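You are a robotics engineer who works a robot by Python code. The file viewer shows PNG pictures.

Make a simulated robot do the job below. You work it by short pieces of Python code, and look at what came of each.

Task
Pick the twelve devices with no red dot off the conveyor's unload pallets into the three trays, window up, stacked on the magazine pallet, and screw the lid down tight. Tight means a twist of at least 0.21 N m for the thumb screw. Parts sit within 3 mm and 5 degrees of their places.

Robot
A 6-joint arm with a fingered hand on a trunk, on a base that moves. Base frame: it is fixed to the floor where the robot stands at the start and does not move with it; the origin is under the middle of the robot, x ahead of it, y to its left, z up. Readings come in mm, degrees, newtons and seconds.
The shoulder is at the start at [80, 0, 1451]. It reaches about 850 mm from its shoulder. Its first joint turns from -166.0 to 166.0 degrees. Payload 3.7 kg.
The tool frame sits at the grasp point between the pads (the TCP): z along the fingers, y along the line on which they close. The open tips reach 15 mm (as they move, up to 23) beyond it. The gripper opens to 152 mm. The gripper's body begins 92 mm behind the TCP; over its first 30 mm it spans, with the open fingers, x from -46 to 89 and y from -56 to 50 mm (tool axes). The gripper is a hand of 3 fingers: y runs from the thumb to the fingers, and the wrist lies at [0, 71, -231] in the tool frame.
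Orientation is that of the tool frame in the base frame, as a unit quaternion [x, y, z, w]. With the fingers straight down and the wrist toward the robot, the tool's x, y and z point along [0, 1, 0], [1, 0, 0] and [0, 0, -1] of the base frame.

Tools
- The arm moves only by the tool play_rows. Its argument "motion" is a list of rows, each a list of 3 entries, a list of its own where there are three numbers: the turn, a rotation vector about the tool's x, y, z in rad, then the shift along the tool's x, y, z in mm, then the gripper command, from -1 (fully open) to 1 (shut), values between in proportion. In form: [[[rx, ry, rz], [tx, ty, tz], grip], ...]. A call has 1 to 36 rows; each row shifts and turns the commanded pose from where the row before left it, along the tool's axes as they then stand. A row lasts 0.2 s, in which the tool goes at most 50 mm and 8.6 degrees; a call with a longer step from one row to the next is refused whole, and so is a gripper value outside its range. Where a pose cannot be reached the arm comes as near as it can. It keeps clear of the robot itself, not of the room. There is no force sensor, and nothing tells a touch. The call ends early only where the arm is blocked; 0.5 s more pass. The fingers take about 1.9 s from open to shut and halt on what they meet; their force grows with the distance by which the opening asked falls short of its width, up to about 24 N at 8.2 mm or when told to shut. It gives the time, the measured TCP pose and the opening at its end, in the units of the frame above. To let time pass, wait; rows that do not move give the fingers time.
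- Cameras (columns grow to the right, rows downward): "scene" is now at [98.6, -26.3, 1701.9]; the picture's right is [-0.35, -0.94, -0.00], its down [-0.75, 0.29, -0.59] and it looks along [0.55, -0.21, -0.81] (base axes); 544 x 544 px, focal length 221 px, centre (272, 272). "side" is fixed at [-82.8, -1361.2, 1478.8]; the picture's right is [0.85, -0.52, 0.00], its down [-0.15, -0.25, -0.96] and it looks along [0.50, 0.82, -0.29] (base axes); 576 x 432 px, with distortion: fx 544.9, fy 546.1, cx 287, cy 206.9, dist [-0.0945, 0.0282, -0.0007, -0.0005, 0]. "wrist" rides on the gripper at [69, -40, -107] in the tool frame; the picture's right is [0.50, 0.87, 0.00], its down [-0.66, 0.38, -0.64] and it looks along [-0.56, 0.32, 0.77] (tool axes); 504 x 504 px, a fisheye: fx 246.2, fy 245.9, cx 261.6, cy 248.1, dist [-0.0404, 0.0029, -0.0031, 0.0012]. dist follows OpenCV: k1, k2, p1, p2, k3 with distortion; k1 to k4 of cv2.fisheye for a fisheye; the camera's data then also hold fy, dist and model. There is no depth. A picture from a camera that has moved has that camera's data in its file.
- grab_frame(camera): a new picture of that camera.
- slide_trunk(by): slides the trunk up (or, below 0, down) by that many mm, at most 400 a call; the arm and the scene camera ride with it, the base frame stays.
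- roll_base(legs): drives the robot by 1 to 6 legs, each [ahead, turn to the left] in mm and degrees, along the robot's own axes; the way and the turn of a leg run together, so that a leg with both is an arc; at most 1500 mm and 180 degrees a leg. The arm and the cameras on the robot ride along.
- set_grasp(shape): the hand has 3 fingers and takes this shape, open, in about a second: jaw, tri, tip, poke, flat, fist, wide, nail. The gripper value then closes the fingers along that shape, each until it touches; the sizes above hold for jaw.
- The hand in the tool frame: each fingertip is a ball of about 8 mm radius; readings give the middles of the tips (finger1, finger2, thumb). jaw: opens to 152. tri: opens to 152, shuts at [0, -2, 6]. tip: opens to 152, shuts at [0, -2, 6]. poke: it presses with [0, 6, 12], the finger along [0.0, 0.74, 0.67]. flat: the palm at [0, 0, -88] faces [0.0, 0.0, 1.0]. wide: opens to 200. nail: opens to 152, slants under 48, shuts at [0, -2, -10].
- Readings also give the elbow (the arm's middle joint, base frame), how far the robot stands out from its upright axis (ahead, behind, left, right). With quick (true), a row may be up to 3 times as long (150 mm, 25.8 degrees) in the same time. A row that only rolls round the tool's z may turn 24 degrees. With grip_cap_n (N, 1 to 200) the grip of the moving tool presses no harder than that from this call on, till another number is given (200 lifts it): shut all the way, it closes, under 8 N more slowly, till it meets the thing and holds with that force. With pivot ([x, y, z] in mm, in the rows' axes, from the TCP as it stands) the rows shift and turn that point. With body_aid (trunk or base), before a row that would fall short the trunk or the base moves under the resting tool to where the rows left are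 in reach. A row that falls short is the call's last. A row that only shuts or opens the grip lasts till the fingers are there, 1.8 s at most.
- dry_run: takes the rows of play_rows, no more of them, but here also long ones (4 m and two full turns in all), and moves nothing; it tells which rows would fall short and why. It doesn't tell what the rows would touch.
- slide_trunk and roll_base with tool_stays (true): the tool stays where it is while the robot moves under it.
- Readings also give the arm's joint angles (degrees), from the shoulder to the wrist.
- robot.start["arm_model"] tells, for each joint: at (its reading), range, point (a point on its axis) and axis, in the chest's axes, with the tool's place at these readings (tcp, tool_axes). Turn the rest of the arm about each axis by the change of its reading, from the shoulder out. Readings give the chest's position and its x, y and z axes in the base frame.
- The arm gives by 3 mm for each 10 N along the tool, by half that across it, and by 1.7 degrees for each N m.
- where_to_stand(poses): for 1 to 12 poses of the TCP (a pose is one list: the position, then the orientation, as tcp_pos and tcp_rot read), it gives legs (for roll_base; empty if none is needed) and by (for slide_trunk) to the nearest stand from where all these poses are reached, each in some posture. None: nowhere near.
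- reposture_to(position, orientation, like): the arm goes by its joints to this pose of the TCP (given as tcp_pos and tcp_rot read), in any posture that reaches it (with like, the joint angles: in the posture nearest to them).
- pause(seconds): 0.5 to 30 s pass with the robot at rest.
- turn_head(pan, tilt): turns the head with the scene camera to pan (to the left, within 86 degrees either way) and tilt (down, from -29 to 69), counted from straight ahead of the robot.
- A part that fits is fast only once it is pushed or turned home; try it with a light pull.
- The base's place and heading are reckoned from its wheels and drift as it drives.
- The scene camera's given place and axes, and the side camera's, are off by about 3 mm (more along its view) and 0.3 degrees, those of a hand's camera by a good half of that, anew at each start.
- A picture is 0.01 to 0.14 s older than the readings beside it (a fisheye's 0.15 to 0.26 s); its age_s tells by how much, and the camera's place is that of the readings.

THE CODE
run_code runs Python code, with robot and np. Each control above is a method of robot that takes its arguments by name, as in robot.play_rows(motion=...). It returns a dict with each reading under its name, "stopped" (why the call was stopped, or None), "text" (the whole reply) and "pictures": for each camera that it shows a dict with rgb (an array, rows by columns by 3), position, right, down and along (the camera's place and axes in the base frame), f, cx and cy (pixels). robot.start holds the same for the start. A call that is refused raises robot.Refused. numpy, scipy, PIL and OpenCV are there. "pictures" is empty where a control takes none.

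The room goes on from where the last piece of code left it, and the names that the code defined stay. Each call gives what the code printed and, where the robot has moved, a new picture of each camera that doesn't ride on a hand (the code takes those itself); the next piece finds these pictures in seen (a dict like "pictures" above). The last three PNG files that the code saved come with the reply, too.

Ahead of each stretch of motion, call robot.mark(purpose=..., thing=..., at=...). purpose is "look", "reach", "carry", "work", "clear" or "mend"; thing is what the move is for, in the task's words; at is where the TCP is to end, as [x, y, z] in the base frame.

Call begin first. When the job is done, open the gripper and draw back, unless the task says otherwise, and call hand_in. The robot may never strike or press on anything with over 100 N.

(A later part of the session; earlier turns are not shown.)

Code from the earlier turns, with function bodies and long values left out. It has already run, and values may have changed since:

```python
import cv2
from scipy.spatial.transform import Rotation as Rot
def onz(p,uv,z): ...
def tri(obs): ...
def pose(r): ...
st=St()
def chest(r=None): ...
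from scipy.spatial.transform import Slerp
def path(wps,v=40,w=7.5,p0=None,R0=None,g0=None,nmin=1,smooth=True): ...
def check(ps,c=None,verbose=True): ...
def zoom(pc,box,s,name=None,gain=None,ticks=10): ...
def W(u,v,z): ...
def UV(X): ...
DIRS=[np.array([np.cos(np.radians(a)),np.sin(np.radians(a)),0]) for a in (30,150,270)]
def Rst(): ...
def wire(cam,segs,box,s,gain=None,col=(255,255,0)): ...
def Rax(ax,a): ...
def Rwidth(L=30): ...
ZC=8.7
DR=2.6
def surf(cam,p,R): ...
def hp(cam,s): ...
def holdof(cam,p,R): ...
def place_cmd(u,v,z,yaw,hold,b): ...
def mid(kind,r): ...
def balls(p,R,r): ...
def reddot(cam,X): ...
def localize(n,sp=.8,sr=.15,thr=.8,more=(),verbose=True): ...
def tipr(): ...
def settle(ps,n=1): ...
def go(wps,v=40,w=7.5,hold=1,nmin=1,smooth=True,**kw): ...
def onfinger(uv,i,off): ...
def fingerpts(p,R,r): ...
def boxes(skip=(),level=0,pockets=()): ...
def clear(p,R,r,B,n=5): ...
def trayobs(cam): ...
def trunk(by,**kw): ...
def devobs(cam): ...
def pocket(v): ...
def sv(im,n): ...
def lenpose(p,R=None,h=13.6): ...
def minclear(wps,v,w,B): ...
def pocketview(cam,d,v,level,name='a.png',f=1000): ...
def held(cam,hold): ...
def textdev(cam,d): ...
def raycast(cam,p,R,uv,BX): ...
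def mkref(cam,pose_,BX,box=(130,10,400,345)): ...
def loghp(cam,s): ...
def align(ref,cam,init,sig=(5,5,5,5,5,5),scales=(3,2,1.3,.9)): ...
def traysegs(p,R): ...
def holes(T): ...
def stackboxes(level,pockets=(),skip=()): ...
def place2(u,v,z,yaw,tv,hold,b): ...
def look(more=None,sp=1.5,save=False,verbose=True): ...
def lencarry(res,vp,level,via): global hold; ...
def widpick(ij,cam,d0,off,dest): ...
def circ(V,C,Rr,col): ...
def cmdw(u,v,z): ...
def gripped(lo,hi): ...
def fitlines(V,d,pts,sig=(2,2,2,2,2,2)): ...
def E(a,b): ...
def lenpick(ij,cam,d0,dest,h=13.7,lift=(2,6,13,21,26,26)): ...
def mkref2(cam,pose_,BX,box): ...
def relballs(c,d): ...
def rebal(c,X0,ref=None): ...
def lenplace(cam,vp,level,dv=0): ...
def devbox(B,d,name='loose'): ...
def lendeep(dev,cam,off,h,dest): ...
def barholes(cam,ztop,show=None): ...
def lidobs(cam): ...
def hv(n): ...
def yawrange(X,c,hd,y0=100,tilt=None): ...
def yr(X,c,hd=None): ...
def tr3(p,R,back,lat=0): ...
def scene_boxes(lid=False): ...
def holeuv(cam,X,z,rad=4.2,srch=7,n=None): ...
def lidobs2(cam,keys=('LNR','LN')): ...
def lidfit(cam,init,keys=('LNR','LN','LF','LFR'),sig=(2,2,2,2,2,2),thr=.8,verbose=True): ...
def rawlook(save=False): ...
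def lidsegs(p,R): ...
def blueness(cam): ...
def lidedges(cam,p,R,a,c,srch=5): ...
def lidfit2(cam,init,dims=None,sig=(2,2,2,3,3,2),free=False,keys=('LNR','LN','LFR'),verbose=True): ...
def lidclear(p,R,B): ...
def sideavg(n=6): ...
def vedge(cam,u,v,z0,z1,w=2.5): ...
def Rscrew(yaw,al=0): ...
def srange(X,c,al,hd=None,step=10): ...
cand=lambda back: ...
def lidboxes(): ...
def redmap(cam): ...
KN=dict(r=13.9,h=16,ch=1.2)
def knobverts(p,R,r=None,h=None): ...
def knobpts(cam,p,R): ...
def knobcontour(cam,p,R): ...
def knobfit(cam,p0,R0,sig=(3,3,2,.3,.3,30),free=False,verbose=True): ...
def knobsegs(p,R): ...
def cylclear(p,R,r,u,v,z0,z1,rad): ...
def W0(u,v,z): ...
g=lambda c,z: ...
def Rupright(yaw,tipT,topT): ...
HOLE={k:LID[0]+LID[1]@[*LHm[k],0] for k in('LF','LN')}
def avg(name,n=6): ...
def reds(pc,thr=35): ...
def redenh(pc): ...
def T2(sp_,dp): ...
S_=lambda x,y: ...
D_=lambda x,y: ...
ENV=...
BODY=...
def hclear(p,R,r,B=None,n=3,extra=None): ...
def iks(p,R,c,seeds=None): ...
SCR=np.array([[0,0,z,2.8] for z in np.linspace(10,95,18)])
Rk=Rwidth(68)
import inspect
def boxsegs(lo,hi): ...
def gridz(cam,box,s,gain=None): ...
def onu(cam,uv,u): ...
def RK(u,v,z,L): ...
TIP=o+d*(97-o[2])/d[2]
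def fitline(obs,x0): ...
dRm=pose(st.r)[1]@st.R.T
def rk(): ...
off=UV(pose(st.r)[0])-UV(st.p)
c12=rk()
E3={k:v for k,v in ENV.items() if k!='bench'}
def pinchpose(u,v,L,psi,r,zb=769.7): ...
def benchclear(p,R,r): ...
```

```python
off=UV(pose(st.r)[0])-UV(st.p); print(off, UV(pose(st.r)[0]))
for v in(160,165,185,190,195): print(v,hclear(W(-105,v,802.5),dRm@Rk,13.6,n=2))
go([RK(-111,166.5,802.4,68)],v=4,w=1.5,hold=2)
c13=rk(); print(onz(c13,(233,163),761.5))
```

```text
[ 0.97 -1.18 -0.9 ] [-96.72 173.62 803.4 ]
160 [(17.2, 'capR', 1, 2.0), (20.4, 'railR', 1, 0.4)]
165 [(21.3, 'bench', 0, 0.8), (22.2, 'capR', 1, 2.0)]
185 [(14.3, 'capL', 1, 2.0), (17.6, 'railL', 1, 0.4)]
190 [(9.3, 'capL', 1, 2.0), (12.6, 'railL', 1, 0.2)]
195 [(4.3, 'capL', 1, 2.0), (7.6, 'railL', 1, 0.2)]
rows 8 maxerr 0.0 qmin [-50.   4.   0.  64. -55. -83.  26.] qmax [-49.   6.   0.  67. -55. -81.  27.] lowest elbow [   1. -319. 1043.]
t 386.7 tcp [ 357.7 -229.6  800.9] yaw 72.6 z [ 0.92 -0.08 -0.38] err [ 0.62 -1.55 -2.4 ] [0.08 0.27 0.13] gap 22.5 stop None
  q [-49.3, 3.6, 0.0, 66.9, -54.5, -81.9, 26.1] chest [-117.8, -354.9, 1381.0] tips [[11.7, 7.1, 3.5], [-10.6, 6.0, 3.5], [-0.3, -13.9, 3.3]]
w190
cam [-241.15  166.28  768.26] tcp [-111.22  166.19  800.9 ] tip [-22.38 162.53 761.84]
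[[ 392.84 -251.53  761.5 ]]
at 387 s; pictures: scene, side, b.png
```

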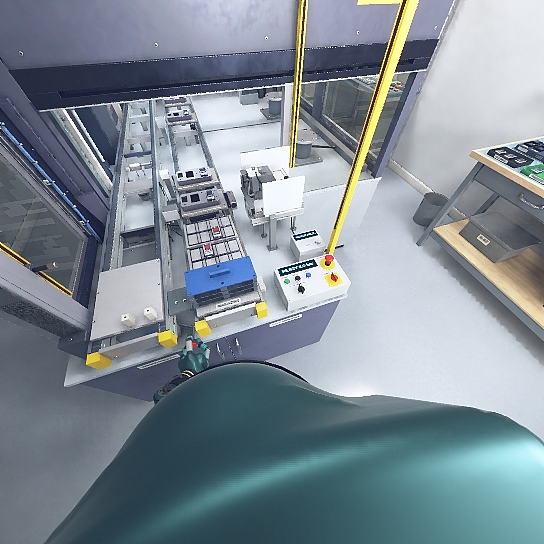

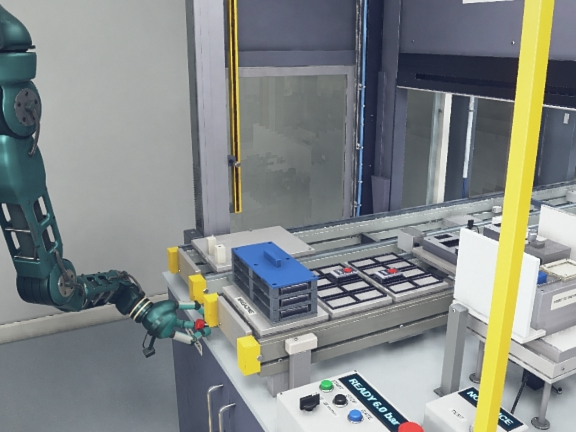

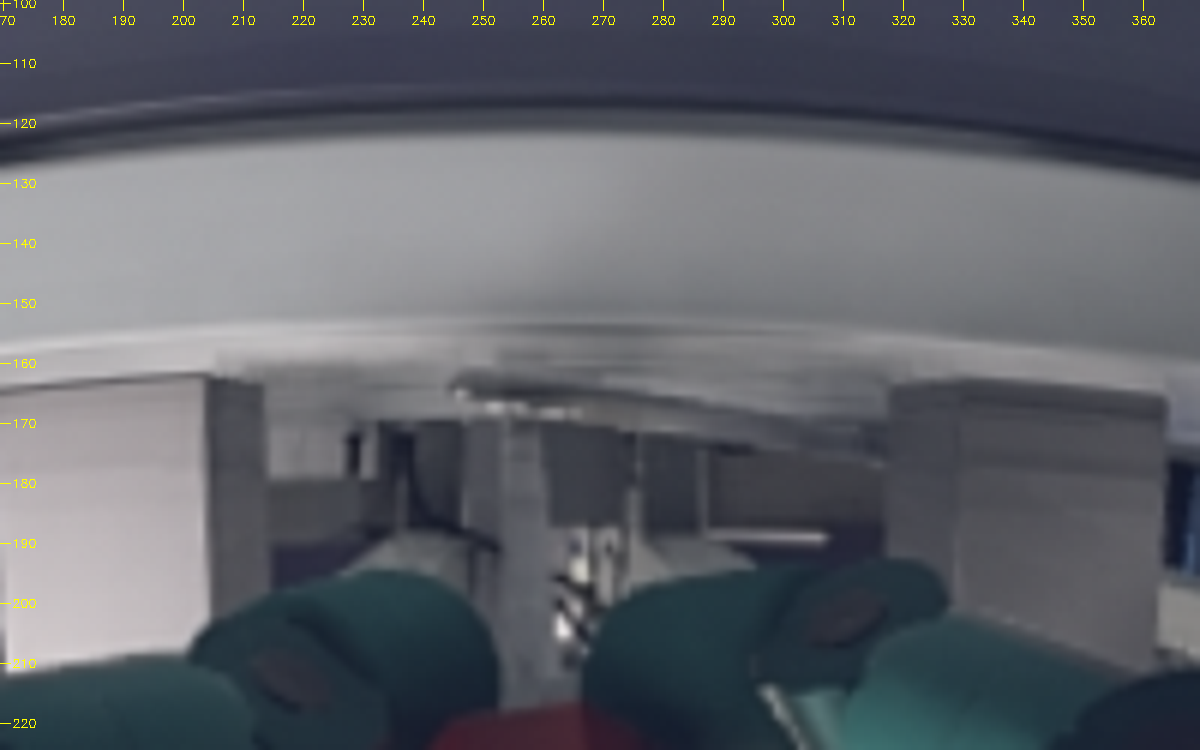

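```python
off=np.array([.6,-1.3,-1.7])
for u,v in[(-100,167),(-93,188)]: print(hclear(W(u,v,802.5),dRm@Rk,13.6,n=3))
go([RK(-103,168,802.8,68),RK(-94,188,802.8,68)],v=8,w=1.5,hold=1)
c14=rk()
```

```text
[(20.9, 'bench', 0, 1.0), (23.6, 'railR', 2, 0.4), (24.2, 'capR', 1, 2.0)]
[(11.3, 'capL', 1, 2.0), (13.6, 'railL', 1, 1.2), (19.4, 'legL', 0, 0.0)]
rows 7 maxerr 0.0 qmin [-50.   4.   0.  61. -55. -82.  26.] qmax [-49.   9.   0.  67. -55. -81.  28.] lowest elbow [   2. -318. 1043.]
t 388.6 tcp [ 376.7 -209.6  802.3] yaw 72.7 z [ 0.92 -0.08 -0.38] err [ 0.38 -1.53 -2.2 ] [0.03 0.41 0.27] gap 22.5 stop None
  q [-49.3, 8.7, 0.0, 60.6, -54.6, -81.2, 27.2] chest [-117.7, -355.0, 1381.0] tips [[11.7, 7.1, 3.5], [-10.6, 6.0, 3.5], [-0.3, -13.9, 3.3]]
w191
cam [-224.09  187.56  769.96] tcp [-94.08 187.81 802.3 ] tip [ -5.33 184.31 763.04]
at 389 s; pictures: scene, side, b.png
```

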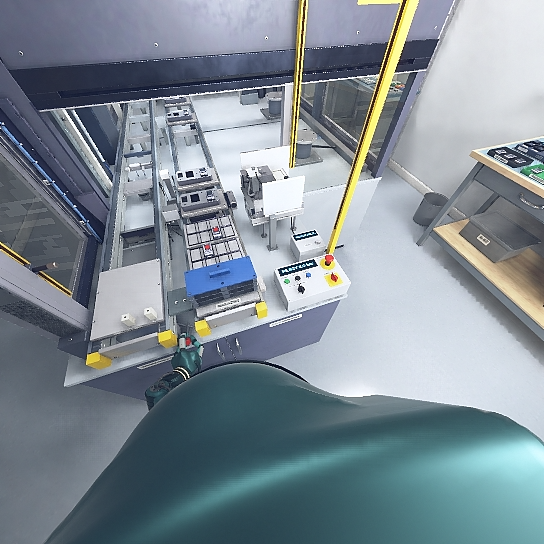

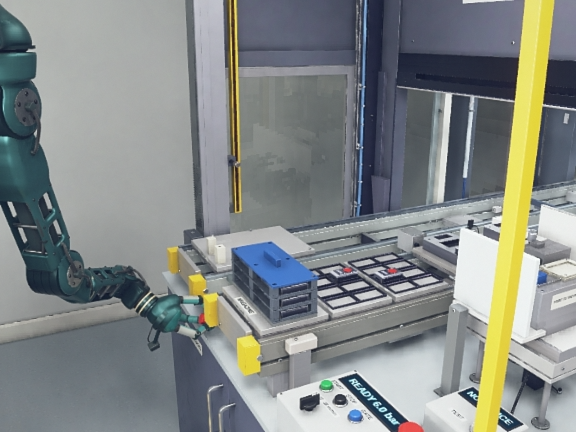

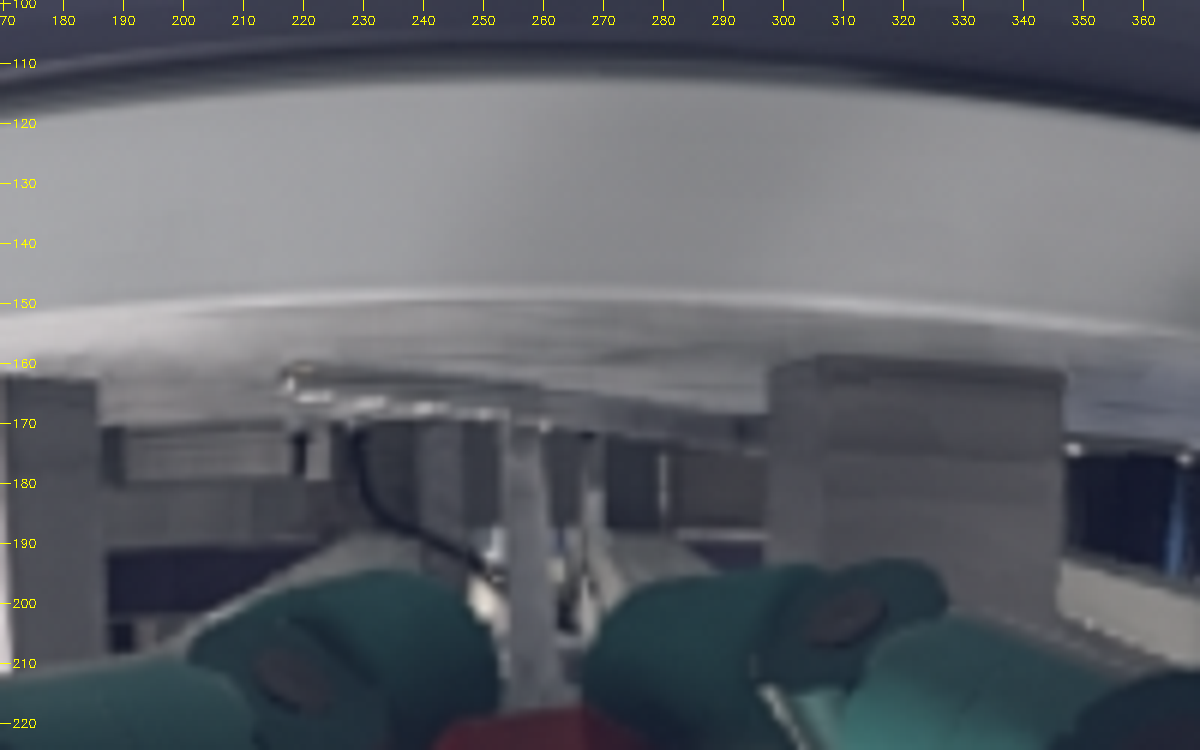

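```python
X,e=tri([(c13,(244.3,163.8)),(c14,(216.3,163.3))]); print(UV(X),e)
go([RK(-104,186,802.3,68),RK(-121,176,802.3,68)],v=4,w=1.5,hold=2)
c15=rk()
```

```text
[-23.05 151.67 760.75] [array([-0. ,  0.4]), array([ 0. , -0.4])]
rows 11 maxerr 0.0 qmin [-53.   4.   0.  61. -55. -85.  28.] qmax [-50.   8.   0.  67. -54. -82.  28.] lowest elbow [  -0. -316. 1043.]
t 391.3 tcp [ 348.1 -219.6  803. ] yaw 72.6 z [ 0.92 -0.08 -0.38] err [-0.25 -1.99 -1.  ] [0.   0.45 0.11] gap 22.5 stop None
  q [-51.9, 3.7, 0.0, 67.2, -53.7, -84.2, 27.2] chest [-117.8, -354.9, 1381.0] tips [[11.7, 7.1, 3.5], [-10.7, 6.1, 2.8], [-0.3, -13.9, 3.3]]
w192
cam [-251.71  175.37  770.75] tcp [-121.67  175.29  803.  ] tip [-32.96 171.54 763.68]
at 391 s; pictures: scene, side, b.png
```

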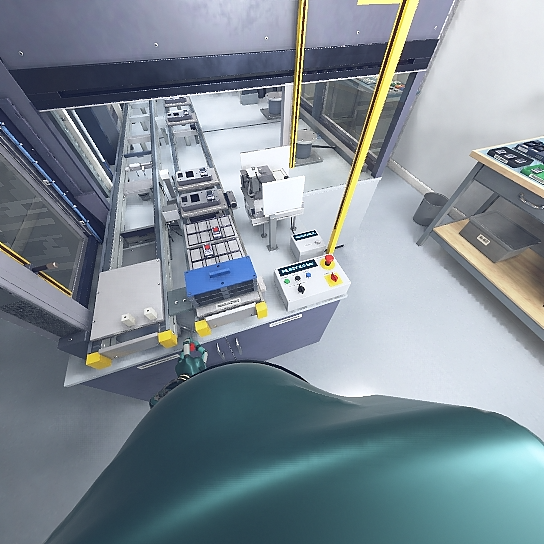

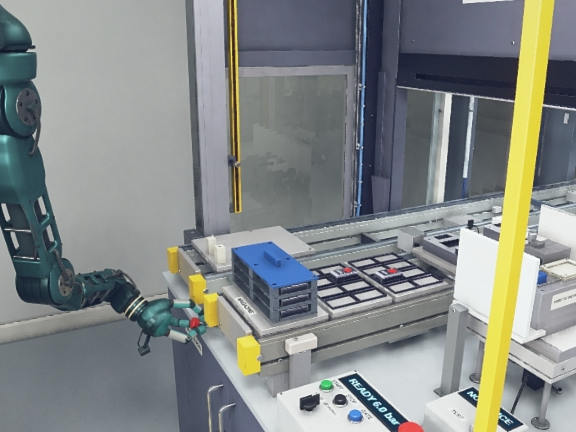

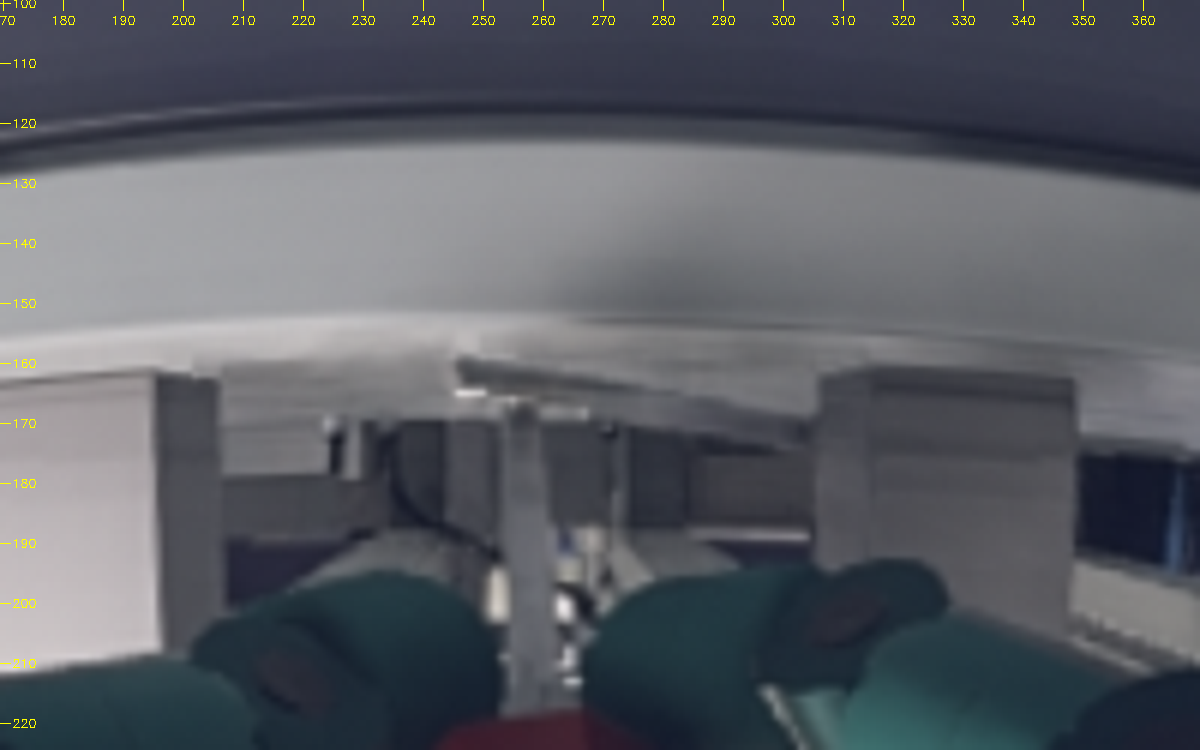

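```python
F=fingerpts(np.zeros(3),np.eye(3),[10,10,10]); print([(round(np.hypot(*F[i,:2]),1),round(F[i,2],1),F[i,3]) for i in(0,8,17,26,54,62,71,80)])
def benchclear(p,R,r):
    F=fingerpts(p,R,np.broadcast_to(r,3))[:-2]; F=F[F[:,5]>.9]; F=np.vstack([F,np.c_[BODY@R.T+p,np.zeros(len(BODY)),np.full(len(BODY),4),np.zeros(len(BODY))]]); X=UV(F[:,:3]); lo,hi=ENV['bench']
    d=np.linalg.norm(np.maximum(0,np.maximum(np.array(lo)-X,X-np.array(hi))),axis=1)-F[:,3]; return round(float(d.min()),1)
for L in(55,58,60,62,65,68): print(L,benchclear(*pinchpose(-66,175,L,0,10),10),benchclear(*pinchpose(-66,175,L,0,15),15),hclear(*pinchpose(-66,175,L,0,10),10,B=E3,n=2))
for thm,th in[(55,55),(60,60),(65,65),(70,70),(75,75),(80,70),(80,66),(85,70),(85,66)]:
    a=np.radians(thm); K=np.array([-21+47*np.sin(a),214+47*np.cos(a)]); a=np.radians(th); u,v=K-(108-6)*np.array([np.sin(a),np.cos(a)]); best=[]
    for L in(56,60,62):
        for psi in range(-10,45,5):
            if abs(90-th-psi)>35: continue
            cl=[hclear(*pinchpose(u,v,L,psi,r),r,B=E3,n=1)[0] for r in(10,15)]; bc=benchclear(*pinchpose(u,v,L,psi,15),15)
            best.append((min(cl)[0] if bc>0 else -99,L,psi,min(cl)[1:],round(bc,1)))
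    print(thm,th,round(u),round(v),sorted(best)[::-1][:2])
```

```text
[(np.float64(12.6), np.float64(8.7), np.float64(10.2)), (np.float64(30.6), np.float64(-9.4), np.float64(11.0)), (np.float64(49.2), np.float64(-40.7), np.float64(13.5)), (np.float64(38.0), np.float64(-88.0), np.float64(13.0)), (np.float64(12.6), np.float64(8.7), np.float64(10.2)), (np.float64(27.1), np.float64(-16.1), np.float64(11.0)), (np.float64(50.8), np.float64(-40.6), np.float64(13.5)), (np.float64(38.0), np.float64(-88.0), np.float64(13.0))]
55 2.3 3.0 [(5.6, 'capL', 4, 0.0), (9.0, 'capR', 4, 0.0)]
58 1.3 1.9 [(8.2, 'capL', 4, 0.0), (11.7, 'capR', 4, 0.0)]
60 0.6 1.3 [(10.2, 'capL', 4, 0.0), (13.8, 'capR', 4, 0.0)]
62 -0.1 0.6 [(12.6, 'capL', 4, 0.0), (15.2, 'legL', 0, 0.6)]
65 -1.1 -0.5 [(15.1, 'legL', 0, 0.6), (16.2, 'capL', 4, 0.0)]
68 -2.1 -1.5 [(15.1, 'legL', 0, 0.6), (15.9, 'cabinet', 0, 1.0)]
55 55 -66 182 [(7.8, 62, 5, ('legL', 0, 0.2), 0.6), (7.8, 60, 5, ('legL', 0, 0.2), 1.3)]
60 60 -69 186 [(6.7, 62, 10, ('legL', 0, 0.0), 0.6), (6.7, 60, 10, ('legL', 0, 0.0), 1.3)]
65 65 -71 191 [(5.9, 62, 15, ('legL', 0, 0.0), 0.6), (5.9, 60, 15, ('legL', 0, 0.0), 1.3)]
70 70 -73 195 [(5.3, 62, 20, ('capR', 4, 0.0), 0.6), (5.1, 62, 15, ('legL', 0, 0.0), 0.6)]
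75 75 -74 200 [(1.5, 62, 10, ('railL', 1, 1.0), 0.6), (1.3, 60, 10, ('railL', 1, 1.1), 1.3)]
80 70 -71 187 [(7.1, 62, 10, ('legL', 0, 0.0), 0.6), (7.1, 60, 10, ('legL', 0, 0.0), 1.3)]
80 66 -68 181 [(10.3, 62, 5, ('legL', 0, 0.2), 0.6), (10.3, 60, 5, ('legL', 0, 0.2), 1.3)]
85 70 -70 183 [(9.9, 62, 10, ('capR', 4, 0.0), 0.6), (9.4, 62, 5, ('legL', 0, 0.1), 0.6)]
85 66 -67 177 [(11.9, 62, 0, ('legL', 0, 0.4), 0.6), (11.1, 62, 5, ('capR', 4, 0.0), 0.6)]
at 391 s; pictures: none, as the robot has not moved
```

```python
off=np.array([0,-1.6,-1.3]); R=dRm@Rk; tipv=Rst().T@R@TIP; dr=tipv/np.linalg.norm(tipv); wps=[]
for th in(33,38,44,50,55,59):
    a=np.radians(th); C=np.array([-23.5+2.75*np.cos(a),216.5-2.75*np.sin(a),767.2]); d=np.array([-np.sin(a),-np.cos(a),-.095]); P=C+46*d
    n=np.cross(d,dr); n/=np.linalg.norm(n); n*=np.sign(n[2]); Q=P+5.5*n; T=Q+dr*(762.6-Q[2])/dr[2]; p=T-tipv
    print(th,P.round(1),T.round(1),p.round(1),hclear(W(*p),R,13.6,n=2)); wps.append(RK(*p,68))
go(wps,v=4,w=1.5,hold=2)
c16=rk()
```

```text
33 [-46.2 176.4 762.8] [-33.  174.1 762.6] [-121.7  177.9  801.9] [(22.2, 'bench', 2, 0.0), (22.8, 'capL', 1, 1.5)]
38 [-49.7 178.6 762.8] [-36.6 176.  762.6] [-125.3  179.7  801.9] [(21.3, 'capL', 1, 1.4), (23.0, 'bench', 2, 0.0)]
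44 [-53.5 181.5 762.8] [-40.8 178.6 762.6] [-129.5  182.4  801.9] [(19.1, 'capL', 1, 1.1), (24.3, 'bench', 2, 0.0)]
50 [-57.  184.8 762.8] [-44.8 181.6 762.6] [-133.5  185.3  801.9] [(16.6, 'capL', 1, 0.9), (25.9, 'bench', 2, 0.0)]
55 [-59.6 187.9 762.8] [-47.9 184.3 762.6] [-136.7  188.1  801.9] [(14.2, 'capL', 1, 0.8), (27.5, 'bench', 2, 0.0)]
59 [-61.5 190.5 762.8] [-50.4 186.6 762.6] [-139.1  190.4  801.9] [(12.5, 'capL', 1, 0.8), (28.8, 'bench', 2, 0.0)]
rows 10 maxerr 0.0 qmin [-57.   4.   0.  66. -54. -88.  28.] qmax [-53.   4.   0.  66. -53. -85.  31.] lowest elbow [  -1. -314. 1043.]
t 393.8 tcp [ 332.8 -202.8  802.2] yaw 72.7 z [ 0.92 -0.08 -0.38] err [ 0.57 -1.39 -1.01] [0.06 0.5  0.28] gap 22.5 stop None
  q [-56.4, 4.1, 0.0, 66.2, -52.4, -87.3, 30.3] chest [-117.8, -354.9, 1381.0] tips [[11.7, 7.1, 3.5], [-10.7, 6.1, 2.8], [-0.3, -13.9, 3.3]]
w193
cam [-268.48  190.39  770.07] tcp [-138.42  190.65  802.2 ] tip [-49.73 187.19 762.79]
at 394 s; pictures: scene, side, b.png
```

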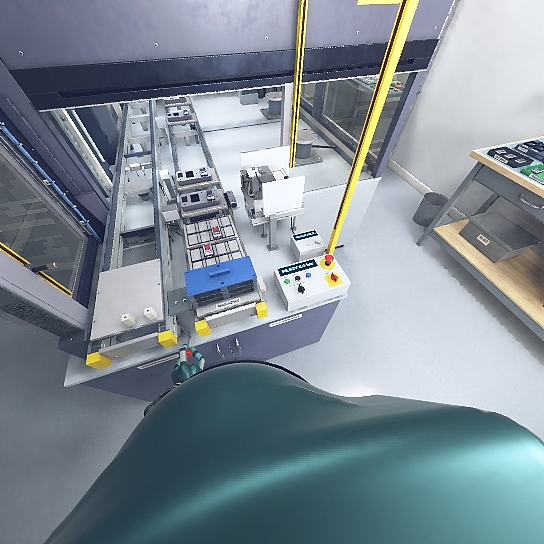

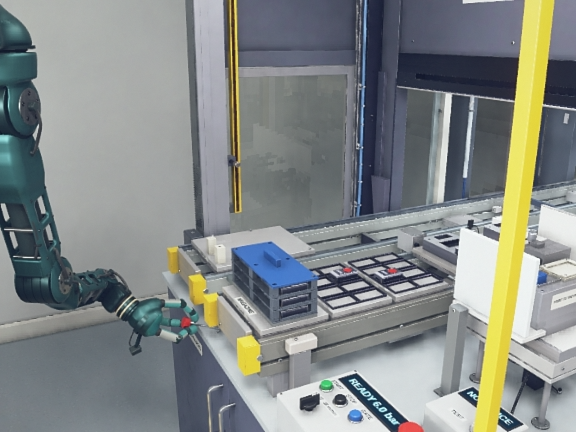

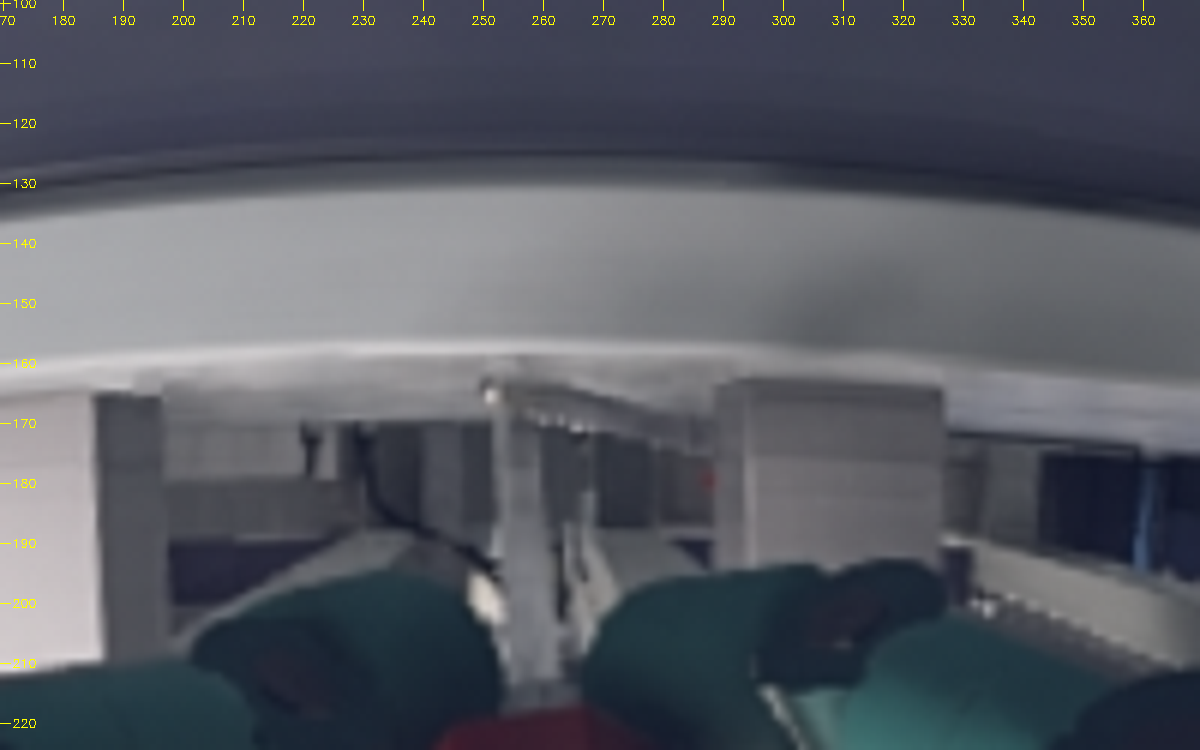

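```python
for p in[(-139,189,815),(-160,180,835),(-185,172,860)]: print(hclear(W(*p),dRm@Rk,13.6,n=2,extra=SCR))
robot.mark(purpose='mend',thing='second thumb screw',at=W(-190,172,860).tolist())
go([RK(-139,189,814,68),RK(-162,179,836,68),RK(-190,172,862,68)],v=[6,14,16],w=3,hold=1)
c17=rk(); sv(gridz(c17,(190,70,350,170),8),'b')
```

```text
[(13.3, 'capL', 1, 0.2), (16.9, 'bench', 6, 0.0)]
[(25.3, 'capL', 0, 0.0), (31.7, 'railL', 6, 0.0)]
[(37.8, 'capL', 6, 0.0), (38.4, 'railL', 6, 0.0)]
rows 10 maxerr 0.0 qmin [ -65.   -6.    0.   67.  -53. -103.   24.] qmax [-57.   4.   0.  92. -52. -88.  30.] lowest elbow [ -38. -359. 1038.]
t 396.3 tcp [ 281.6 -216.8  862. ] yaw 72.7 z [ 0.92 -0.08 -0.38] err [ 1.7  -1.63 -1.3 ] [-0.19  0.22  0.09] gap 22.6 stop None
  q [-64.2, -6.4, 0.0, 91.6, -51.7, -102.6, 23.2] chest [-117.7, -354.9, 1381.0] tips [[11.7, 7.1, 3.5], [-10.7, 6.1, 2.8], [-0.3, -13.9, 3.3]]
w194
cam [-318.05  172.17  829.19] tcp [-188.16  172.13  862.  ] tip [-99.28 168.21 823.07]
at 396 s; pictures: scene, side, b.png
```

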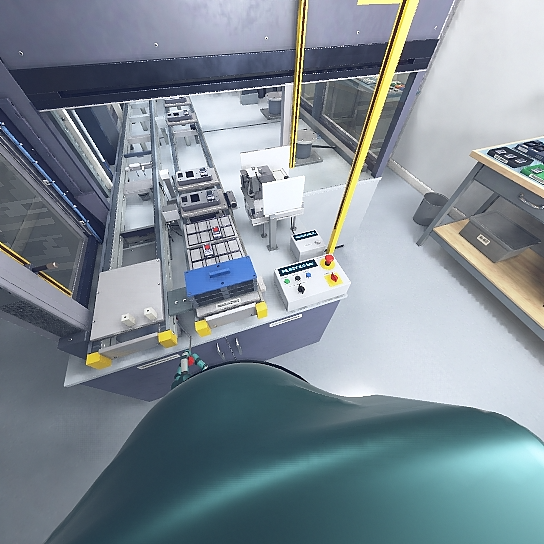

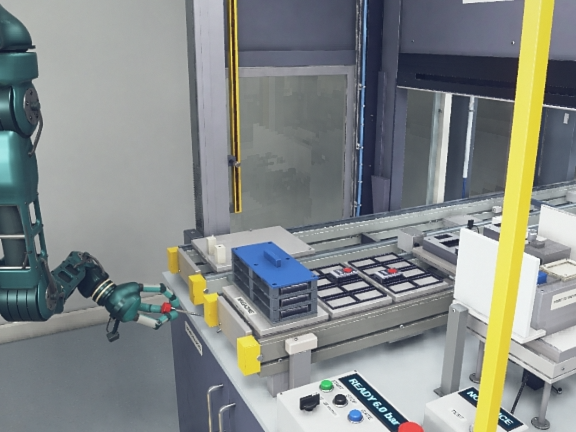

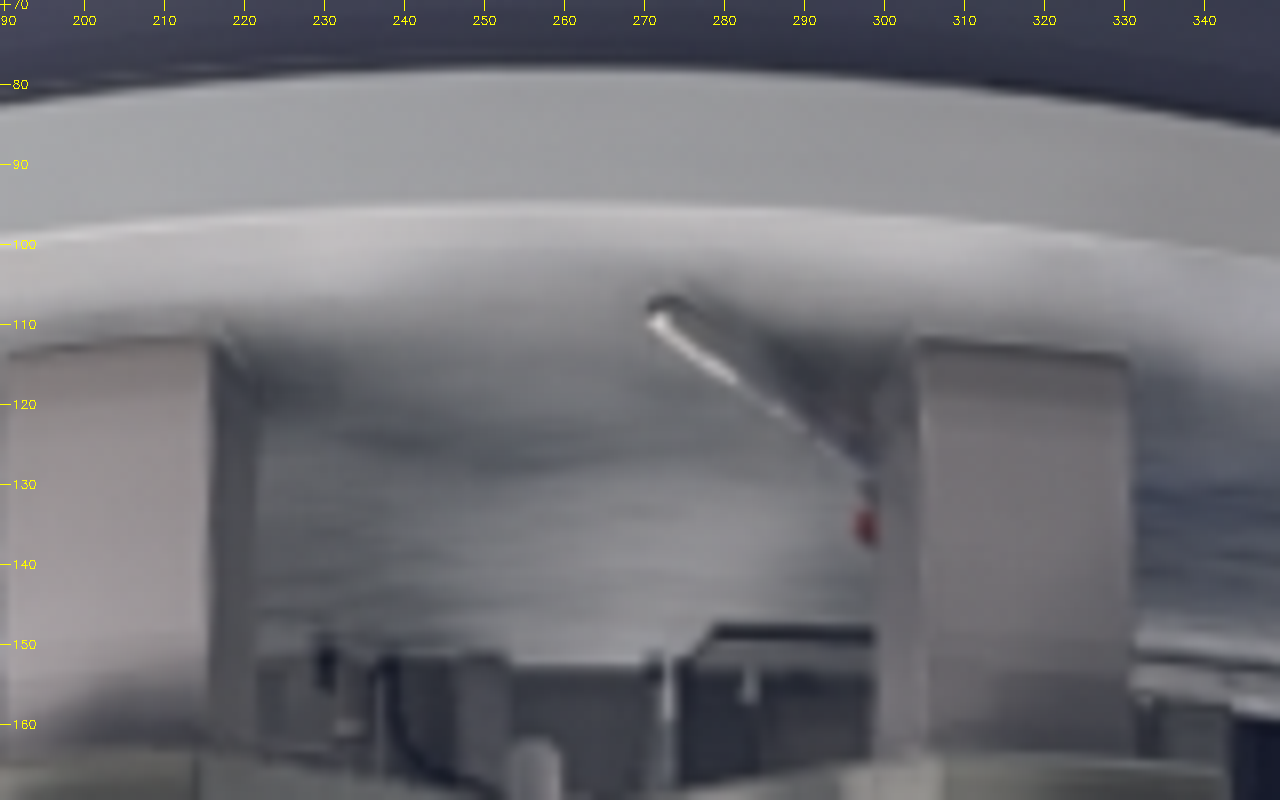

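```python
print('tip',UV(onz(c17,(272.5,108.8),761.7)),'legL foot',UV(onz(c17,(304,111.7),759)),'legR foot',UV(onz(c17,(216,111.7),759)),'rear',UV(onz(c17,(298.7,118),759)),'edge',UV(onz(c17,(261,94.7),759)),'shaft',UV(onz(c17,(297,125.5),767)))
import linecache
ks=sorted([k for k in linecache.cache if k.startswith('code')],key=lambda k:int(k[4:]))
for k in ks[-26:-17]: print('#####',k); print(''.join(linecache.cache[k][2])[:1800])
print(HOLE)
```

```text
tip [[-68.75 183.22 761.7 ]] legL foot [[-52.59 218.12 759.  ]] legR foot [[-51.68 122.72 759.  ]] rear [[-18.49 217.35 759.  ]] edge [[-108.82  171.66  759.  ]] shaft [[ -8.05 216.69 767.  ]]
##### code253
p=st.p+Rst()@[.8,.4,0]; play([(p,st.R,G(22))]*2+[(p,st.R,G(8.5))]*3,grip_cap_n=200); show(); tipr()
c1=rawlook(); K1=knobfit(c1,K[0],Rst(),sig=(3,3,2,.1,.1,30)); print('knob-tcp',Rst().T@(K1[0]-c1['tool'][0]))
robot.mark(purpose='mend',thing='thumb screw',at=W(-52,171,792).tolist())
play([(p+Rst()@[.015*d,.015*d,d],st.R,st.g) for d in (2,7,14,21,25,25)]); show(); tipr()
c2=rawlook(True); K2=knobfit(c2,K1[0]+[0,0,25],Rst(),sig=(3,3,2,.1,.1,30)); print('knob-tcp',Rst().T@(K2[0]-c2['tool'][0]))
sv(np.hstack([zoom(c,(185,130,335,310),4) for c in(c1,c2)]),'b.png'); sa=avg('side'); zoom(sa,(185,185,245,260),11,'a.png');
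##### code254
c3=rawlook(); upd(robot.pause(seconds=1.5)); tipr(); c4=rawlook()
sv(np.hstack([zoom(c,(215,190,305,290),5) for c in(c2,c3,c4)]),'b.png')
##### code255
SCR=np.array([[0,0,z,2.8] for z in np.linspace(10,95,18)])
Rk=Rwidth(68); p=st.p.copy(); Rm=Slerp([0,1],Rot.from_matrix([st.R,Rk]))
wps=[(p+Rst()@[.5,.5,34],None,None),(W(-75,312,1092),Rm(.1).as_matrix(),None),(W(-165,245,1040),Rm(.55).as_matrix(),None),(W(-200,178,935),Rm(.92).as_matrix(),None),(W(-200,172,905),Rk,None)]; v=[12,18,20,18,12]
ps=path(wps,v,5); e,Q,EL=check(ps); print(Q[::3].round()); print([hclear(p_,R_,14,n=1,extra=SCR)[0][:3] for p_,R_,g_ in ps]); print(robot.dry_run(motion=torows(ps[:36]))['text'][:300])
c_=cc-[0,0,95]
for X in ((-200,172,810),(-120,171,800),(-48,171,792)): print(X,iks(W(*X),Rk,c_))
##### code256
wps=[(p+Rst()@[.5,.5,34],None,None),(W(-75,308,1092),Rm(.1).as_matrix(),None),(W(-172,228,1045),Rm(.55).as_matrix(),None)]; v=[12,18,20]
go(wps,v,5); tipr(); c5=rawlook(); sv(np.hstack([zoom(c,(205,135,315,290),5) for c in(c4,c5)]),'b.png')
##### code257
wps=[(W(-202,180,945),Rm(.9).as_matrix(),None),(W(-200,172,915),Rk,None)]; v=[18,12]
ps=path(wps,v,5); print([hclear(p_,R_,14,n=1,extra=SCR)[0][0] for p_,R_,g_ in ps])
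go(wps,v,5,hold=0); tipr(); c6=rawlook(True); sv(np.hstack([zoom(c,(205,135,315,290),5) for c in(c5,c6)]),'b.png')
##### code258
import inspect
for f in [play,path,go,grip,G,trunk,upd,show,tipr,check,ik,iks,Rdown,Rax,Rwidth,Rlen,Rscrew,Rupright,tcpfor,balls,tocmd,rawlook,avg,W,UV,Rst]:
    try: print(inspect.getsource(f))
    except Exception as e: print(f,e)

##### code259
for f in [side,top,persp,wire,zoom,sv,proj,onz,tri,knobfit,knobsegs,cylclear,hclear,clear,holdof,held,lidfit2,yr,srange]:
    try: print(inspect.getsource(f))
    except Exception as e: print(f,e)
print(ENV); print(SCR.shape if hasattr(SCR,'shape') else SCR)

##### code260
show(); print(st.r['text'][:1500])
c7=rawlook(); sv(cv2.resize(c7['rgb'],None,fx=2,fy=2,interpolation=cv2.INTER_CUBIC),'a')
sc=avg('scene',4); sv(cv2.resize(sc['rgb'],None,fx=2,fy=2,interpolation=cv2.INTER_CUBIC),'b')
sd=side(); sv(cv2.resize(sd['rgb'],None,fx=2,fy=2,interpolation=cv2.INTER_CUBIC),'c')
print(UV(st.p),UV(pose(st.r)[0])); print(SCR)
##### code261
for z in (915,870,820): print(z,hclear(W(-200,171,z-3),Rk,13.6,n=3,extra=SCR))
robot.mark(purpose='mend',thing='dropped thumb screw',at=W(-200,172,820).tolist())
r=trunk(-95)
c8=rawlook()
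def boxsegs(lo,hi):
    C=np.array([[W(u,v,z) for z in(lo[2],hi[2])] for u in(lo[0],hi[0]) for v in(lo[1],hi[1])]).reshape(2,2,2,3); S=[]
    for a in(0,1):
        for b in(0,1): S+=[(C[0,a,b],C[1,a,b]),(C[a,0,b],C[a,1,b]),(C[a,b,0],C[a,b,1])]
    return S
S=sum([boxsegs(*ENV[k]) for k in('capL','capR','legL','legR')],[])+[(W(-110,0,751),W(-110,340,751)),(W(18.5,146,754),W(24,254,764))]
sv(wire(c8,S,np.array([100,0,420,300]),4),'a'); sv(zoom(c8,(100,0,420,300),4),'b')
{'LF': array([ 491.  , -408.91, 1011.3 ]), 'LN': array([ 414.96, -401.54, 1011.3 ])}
at 396 s; pictures: none, as the robot has not moved
```

```python
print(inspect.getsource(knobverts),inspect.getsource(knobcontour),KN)
t=c17['tool']; a=TIP-np.array([0,0,8.]); a/=np.linalg.norm(a); Rt=Rot.from_rotvec(np.cross([0,0,1],a)).as_matrix()
Kp,KR=knobfit(c17,t[0]+t[1]@(np.array([0,0,8.])-27*a),t[1]@Rt@np.diag([1,-1,-1]),sig=(2,2,2,1,1,30)); TOP=t[1].T@(Kp-t[0]); print(TOP, np.linalg.norm(TOP-TIP))
sv(wire(c17,knobsegs(Kp,KR),np.array([205,135,315,290]),7),'a')
Ru=Rupright(165,TIP,TOP); Rm_=Slerp([0,1],Rot.from_matrix([st.R,Ru])); print(np.degrees(Rot.from_matrix(Ru@st.R.T).magnitude()))
ph=HOLE['LF']+[0,0,14]-Ru@TIP
p0=st.p+[0,0,95]; wps=[(W(-185,150,1040),Rm_(.25).as_matrix(),None),(W(-110,85,1128),Rm_(.6).as_matrix(),None),(W(-10,20,1138),Rm_(.92).as_matrix(),None),(ph,Ru,None)]
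ps=path(wps,[18,20,18,12],5,p0=p0); e,Q,EL=check(ps,c=chest()[0]+[0,0,95]); print(Q[::3].round()); print([hclear(p_,R_,14,n=1,extra=SCR)[0][:3] for p_,R_,g_ in ps])
```

```text
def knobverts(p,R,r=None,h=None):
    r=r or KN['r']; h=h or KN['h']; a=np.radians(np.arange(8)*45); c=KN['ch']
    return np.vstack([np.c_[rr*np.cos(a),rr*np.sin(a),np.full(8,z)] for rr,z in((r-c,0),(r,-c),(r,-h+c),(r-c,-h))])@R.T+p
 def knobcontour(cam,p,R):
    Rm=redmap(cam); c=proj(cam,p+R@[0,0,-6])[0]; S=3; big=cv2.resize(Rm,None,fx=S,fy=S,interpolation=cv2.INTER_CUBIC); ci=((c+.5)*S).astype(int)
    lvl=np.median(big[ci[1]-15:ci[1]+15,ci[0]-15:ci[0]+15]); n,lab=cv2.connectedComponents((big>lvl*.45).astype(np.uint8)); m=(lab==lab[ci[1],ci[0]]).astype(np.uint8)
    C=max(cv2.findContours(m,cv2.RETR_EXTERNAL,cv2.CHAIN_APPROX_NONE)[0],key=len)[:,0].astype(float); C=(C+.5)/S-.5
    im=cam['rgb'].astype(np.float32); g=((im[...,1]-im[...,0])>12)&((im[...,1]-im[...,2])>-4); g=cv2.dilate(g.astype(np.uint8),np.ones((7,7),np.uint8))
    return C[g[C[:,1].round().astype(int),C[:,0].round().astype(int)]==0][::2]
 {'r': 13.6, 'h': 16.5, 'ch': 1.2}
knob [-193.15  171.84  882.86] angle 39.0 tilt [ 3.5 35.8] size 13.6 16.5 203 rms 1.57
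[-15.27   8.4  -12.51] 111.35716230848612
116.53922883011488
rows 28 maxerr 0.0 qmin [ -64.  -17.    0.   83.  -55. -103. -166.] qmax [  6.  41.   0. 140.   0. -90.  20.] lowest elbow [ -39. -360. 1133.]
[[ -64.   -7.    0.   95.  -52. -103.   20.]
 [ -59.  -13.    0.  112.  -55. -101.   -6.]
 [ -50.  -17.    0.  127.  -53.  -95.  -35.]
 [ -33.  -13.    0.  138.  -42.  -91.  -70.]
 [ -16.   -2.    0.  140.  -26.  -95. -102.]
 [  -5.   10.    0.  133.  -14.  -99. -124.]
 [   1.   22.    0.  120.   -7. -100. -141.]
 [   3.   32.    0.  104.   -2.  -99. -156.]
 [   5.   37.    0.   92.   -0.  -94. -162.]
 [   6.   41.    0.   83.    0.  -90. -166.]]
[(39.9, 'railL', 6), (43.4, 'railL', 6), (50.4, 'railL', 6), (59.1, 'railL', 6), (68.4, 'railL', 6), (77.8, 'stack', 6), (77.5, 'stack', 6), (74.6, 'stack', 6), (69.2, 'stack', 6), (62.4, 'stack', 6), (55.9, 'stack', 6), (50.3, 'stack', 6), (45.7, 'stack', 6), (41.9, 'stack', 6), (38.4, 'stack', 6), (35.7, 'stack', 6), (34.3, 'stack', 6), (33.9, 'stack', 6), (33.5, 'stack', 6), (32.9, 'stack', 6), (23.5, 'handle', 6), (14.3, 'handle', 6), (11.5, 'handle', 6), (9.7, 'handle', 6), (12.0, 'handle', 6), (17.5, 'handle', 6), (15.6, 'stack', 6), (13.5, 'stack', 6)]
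at 396 s; pictures: a.png
```

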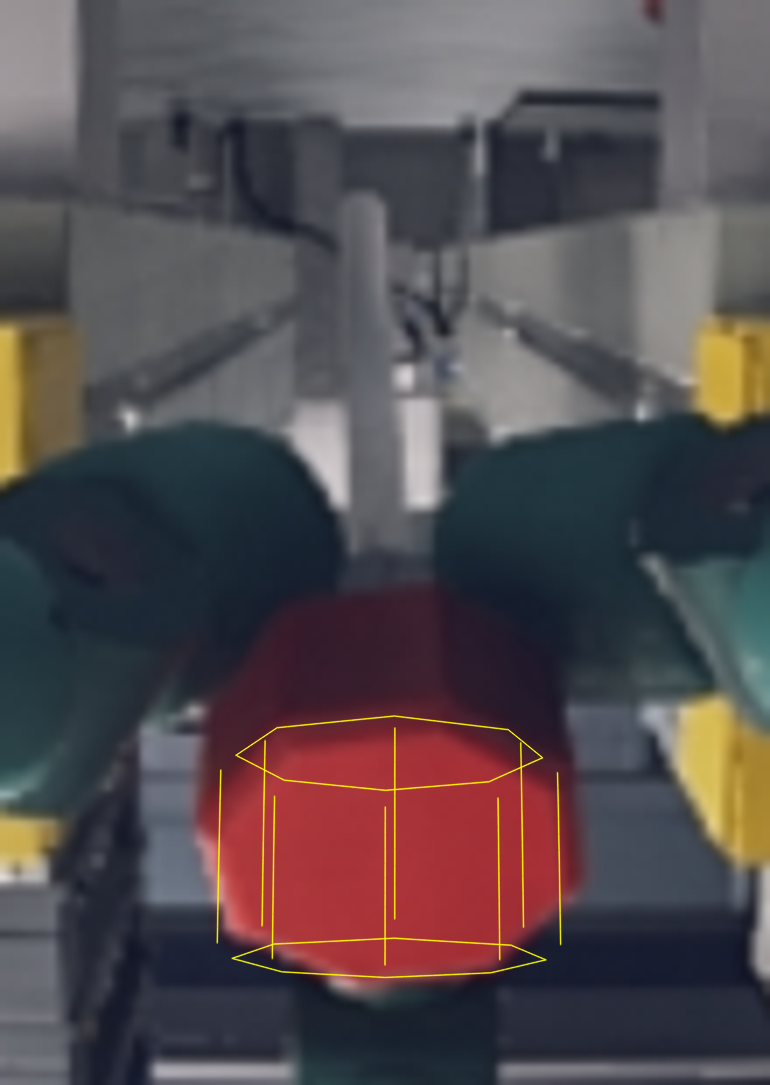

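```python
TOP=np.array([0,0,8.])-27*a
Ru=Rupright(165,TIP,TOP); Rm_=Slerp([0,1],Rot.from_matrix([st.R,Ru]))
ph=HOLE['LF']+[0,0,14]-Ru@TIP-Rst()@[2,-1,-4]
p0=st.p+[0,0,95]; wps=[(W(-185,150,1040),Rm_(.25).as_matrix(),None),(W(-110,85,1132),Rm_(.6).as_matrix(),None),(W(-10,25,1152),Rm_(.92).as_matrix(),None),(ph+[0,0,18],Ru,None),(ph,Ru,None)]; v=[18,20,18,14,10]
ps=path(wps,v,5,p0=p0); e,Q,EL=check(ps,c=chest()[0]+[0,0,95]); print(Q[::4].round()); cl=[hclear(p_,R_,14,n=1,extra=SCR)[0][0] for p_,R_,g_ in ps]; print(cl)
if e<.1 and min(cl)>10 and Q[:,6].min()>-172:
    robot.mark(purpose='carry',thing='thumb screw',at=ph.tolist())
    trunk(95); go(wps,v,5,hold=1); tipr()
    c18=rawlook(True); sv(zoom(c18,(160,80,360,300),5),'a'); sa=avg('side'); sv(zoom(sa,(230,160,330,290),8),'b')
```

```text
rows 29 maxerr 0.0 qmin [ -64.  -15.    0.   88.  -56. -103. -167.] qmax [  0.  40.   0. 139. -10. -91.  20.] lowest elbow [ -35. -358. 1133.]
[[ -64.   -7.    0.   94.  -52. -103.   20.]
 [ -57.  -14.    0.  116.  -56. -101.  -16.]
 [ -42.  -14.    0.  133.  -51.  -96.  -57.]
 [ -22.   -1.    0.  139.  -35.  -98. -100.]
 [  -9.   14.    0.  132.  -22. -102. -129.]
 [  -3.   28.    0.  115.  -14. -102. -150.]
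 [  -0.   39.    0.   94.  -10.  -96. -164.]
 [  -0.   39.    0.   88.  -10.  -91. -167.]]
[40.0, 43.2, 49.7, 57.7, 66.6, 75.7, 76.2, 73.8, 68.7, 61.7, 54.5, 48.3, 43.7, 41.2, 40.1, 39.1, 38.9, 40.0, 41.4, 42.5, 33.7, 26.4, 24.4, 23.6, 27.2, 30.5, 27.7, 22.3, 17.2]
trunk 95.0 [-836.0, 4.0]
t 398.0 tcp [ 281.1 -215.6  954.9] yaw 72.7 z [ 0.92 -0.08 -0.38] err [ 1.2  -0.43 -3.4 ] [-0.19  0.22  0.09] gap 22.5 stop None
  q [-64.2, -6.2, 0.0, 91.4, -51.7, -102.5, 23.3] chest [-118.1, -354.6, 1475.2] tips [[11.7, 7.1, 3.5], [-10.7, 6.1, 2.8], [-0.3, -13.9, 3.3]]
rows 30 maxerr 0.0 qmin [ -64.  -15.    0.   88.  -56. -103. -167.] qmax [  0.  40.   0. 140. -10. -91.  20.] lowest elbow [ -34. -358. 1132.]
t 404.5 tcp [ 492.1 -409.6 1123.4] yaw 160.0 z [-0.05  0.02 -1.  ] err [ 2.62 -1.71 -3.01] [-0.05  0.11  0.09] gap 22.5 stop None
  q [0.0, 39.2, 0.0, 86.4, -9.8, -89.8, -166.5] chest [-118.3, -354.8, 1475.2] tips [[11.7, 7.1, 3.5], [-10.7, 6.1, 2.8], [-0.3, -13.9, 3.3]]
   t 404.5 gap 22.5 r [13.69 12.32 13.9 ] z [3.5 2.8 3.3]
w195
at 405 s; pictures: scene, side, w195.png, a.png, b.png
```

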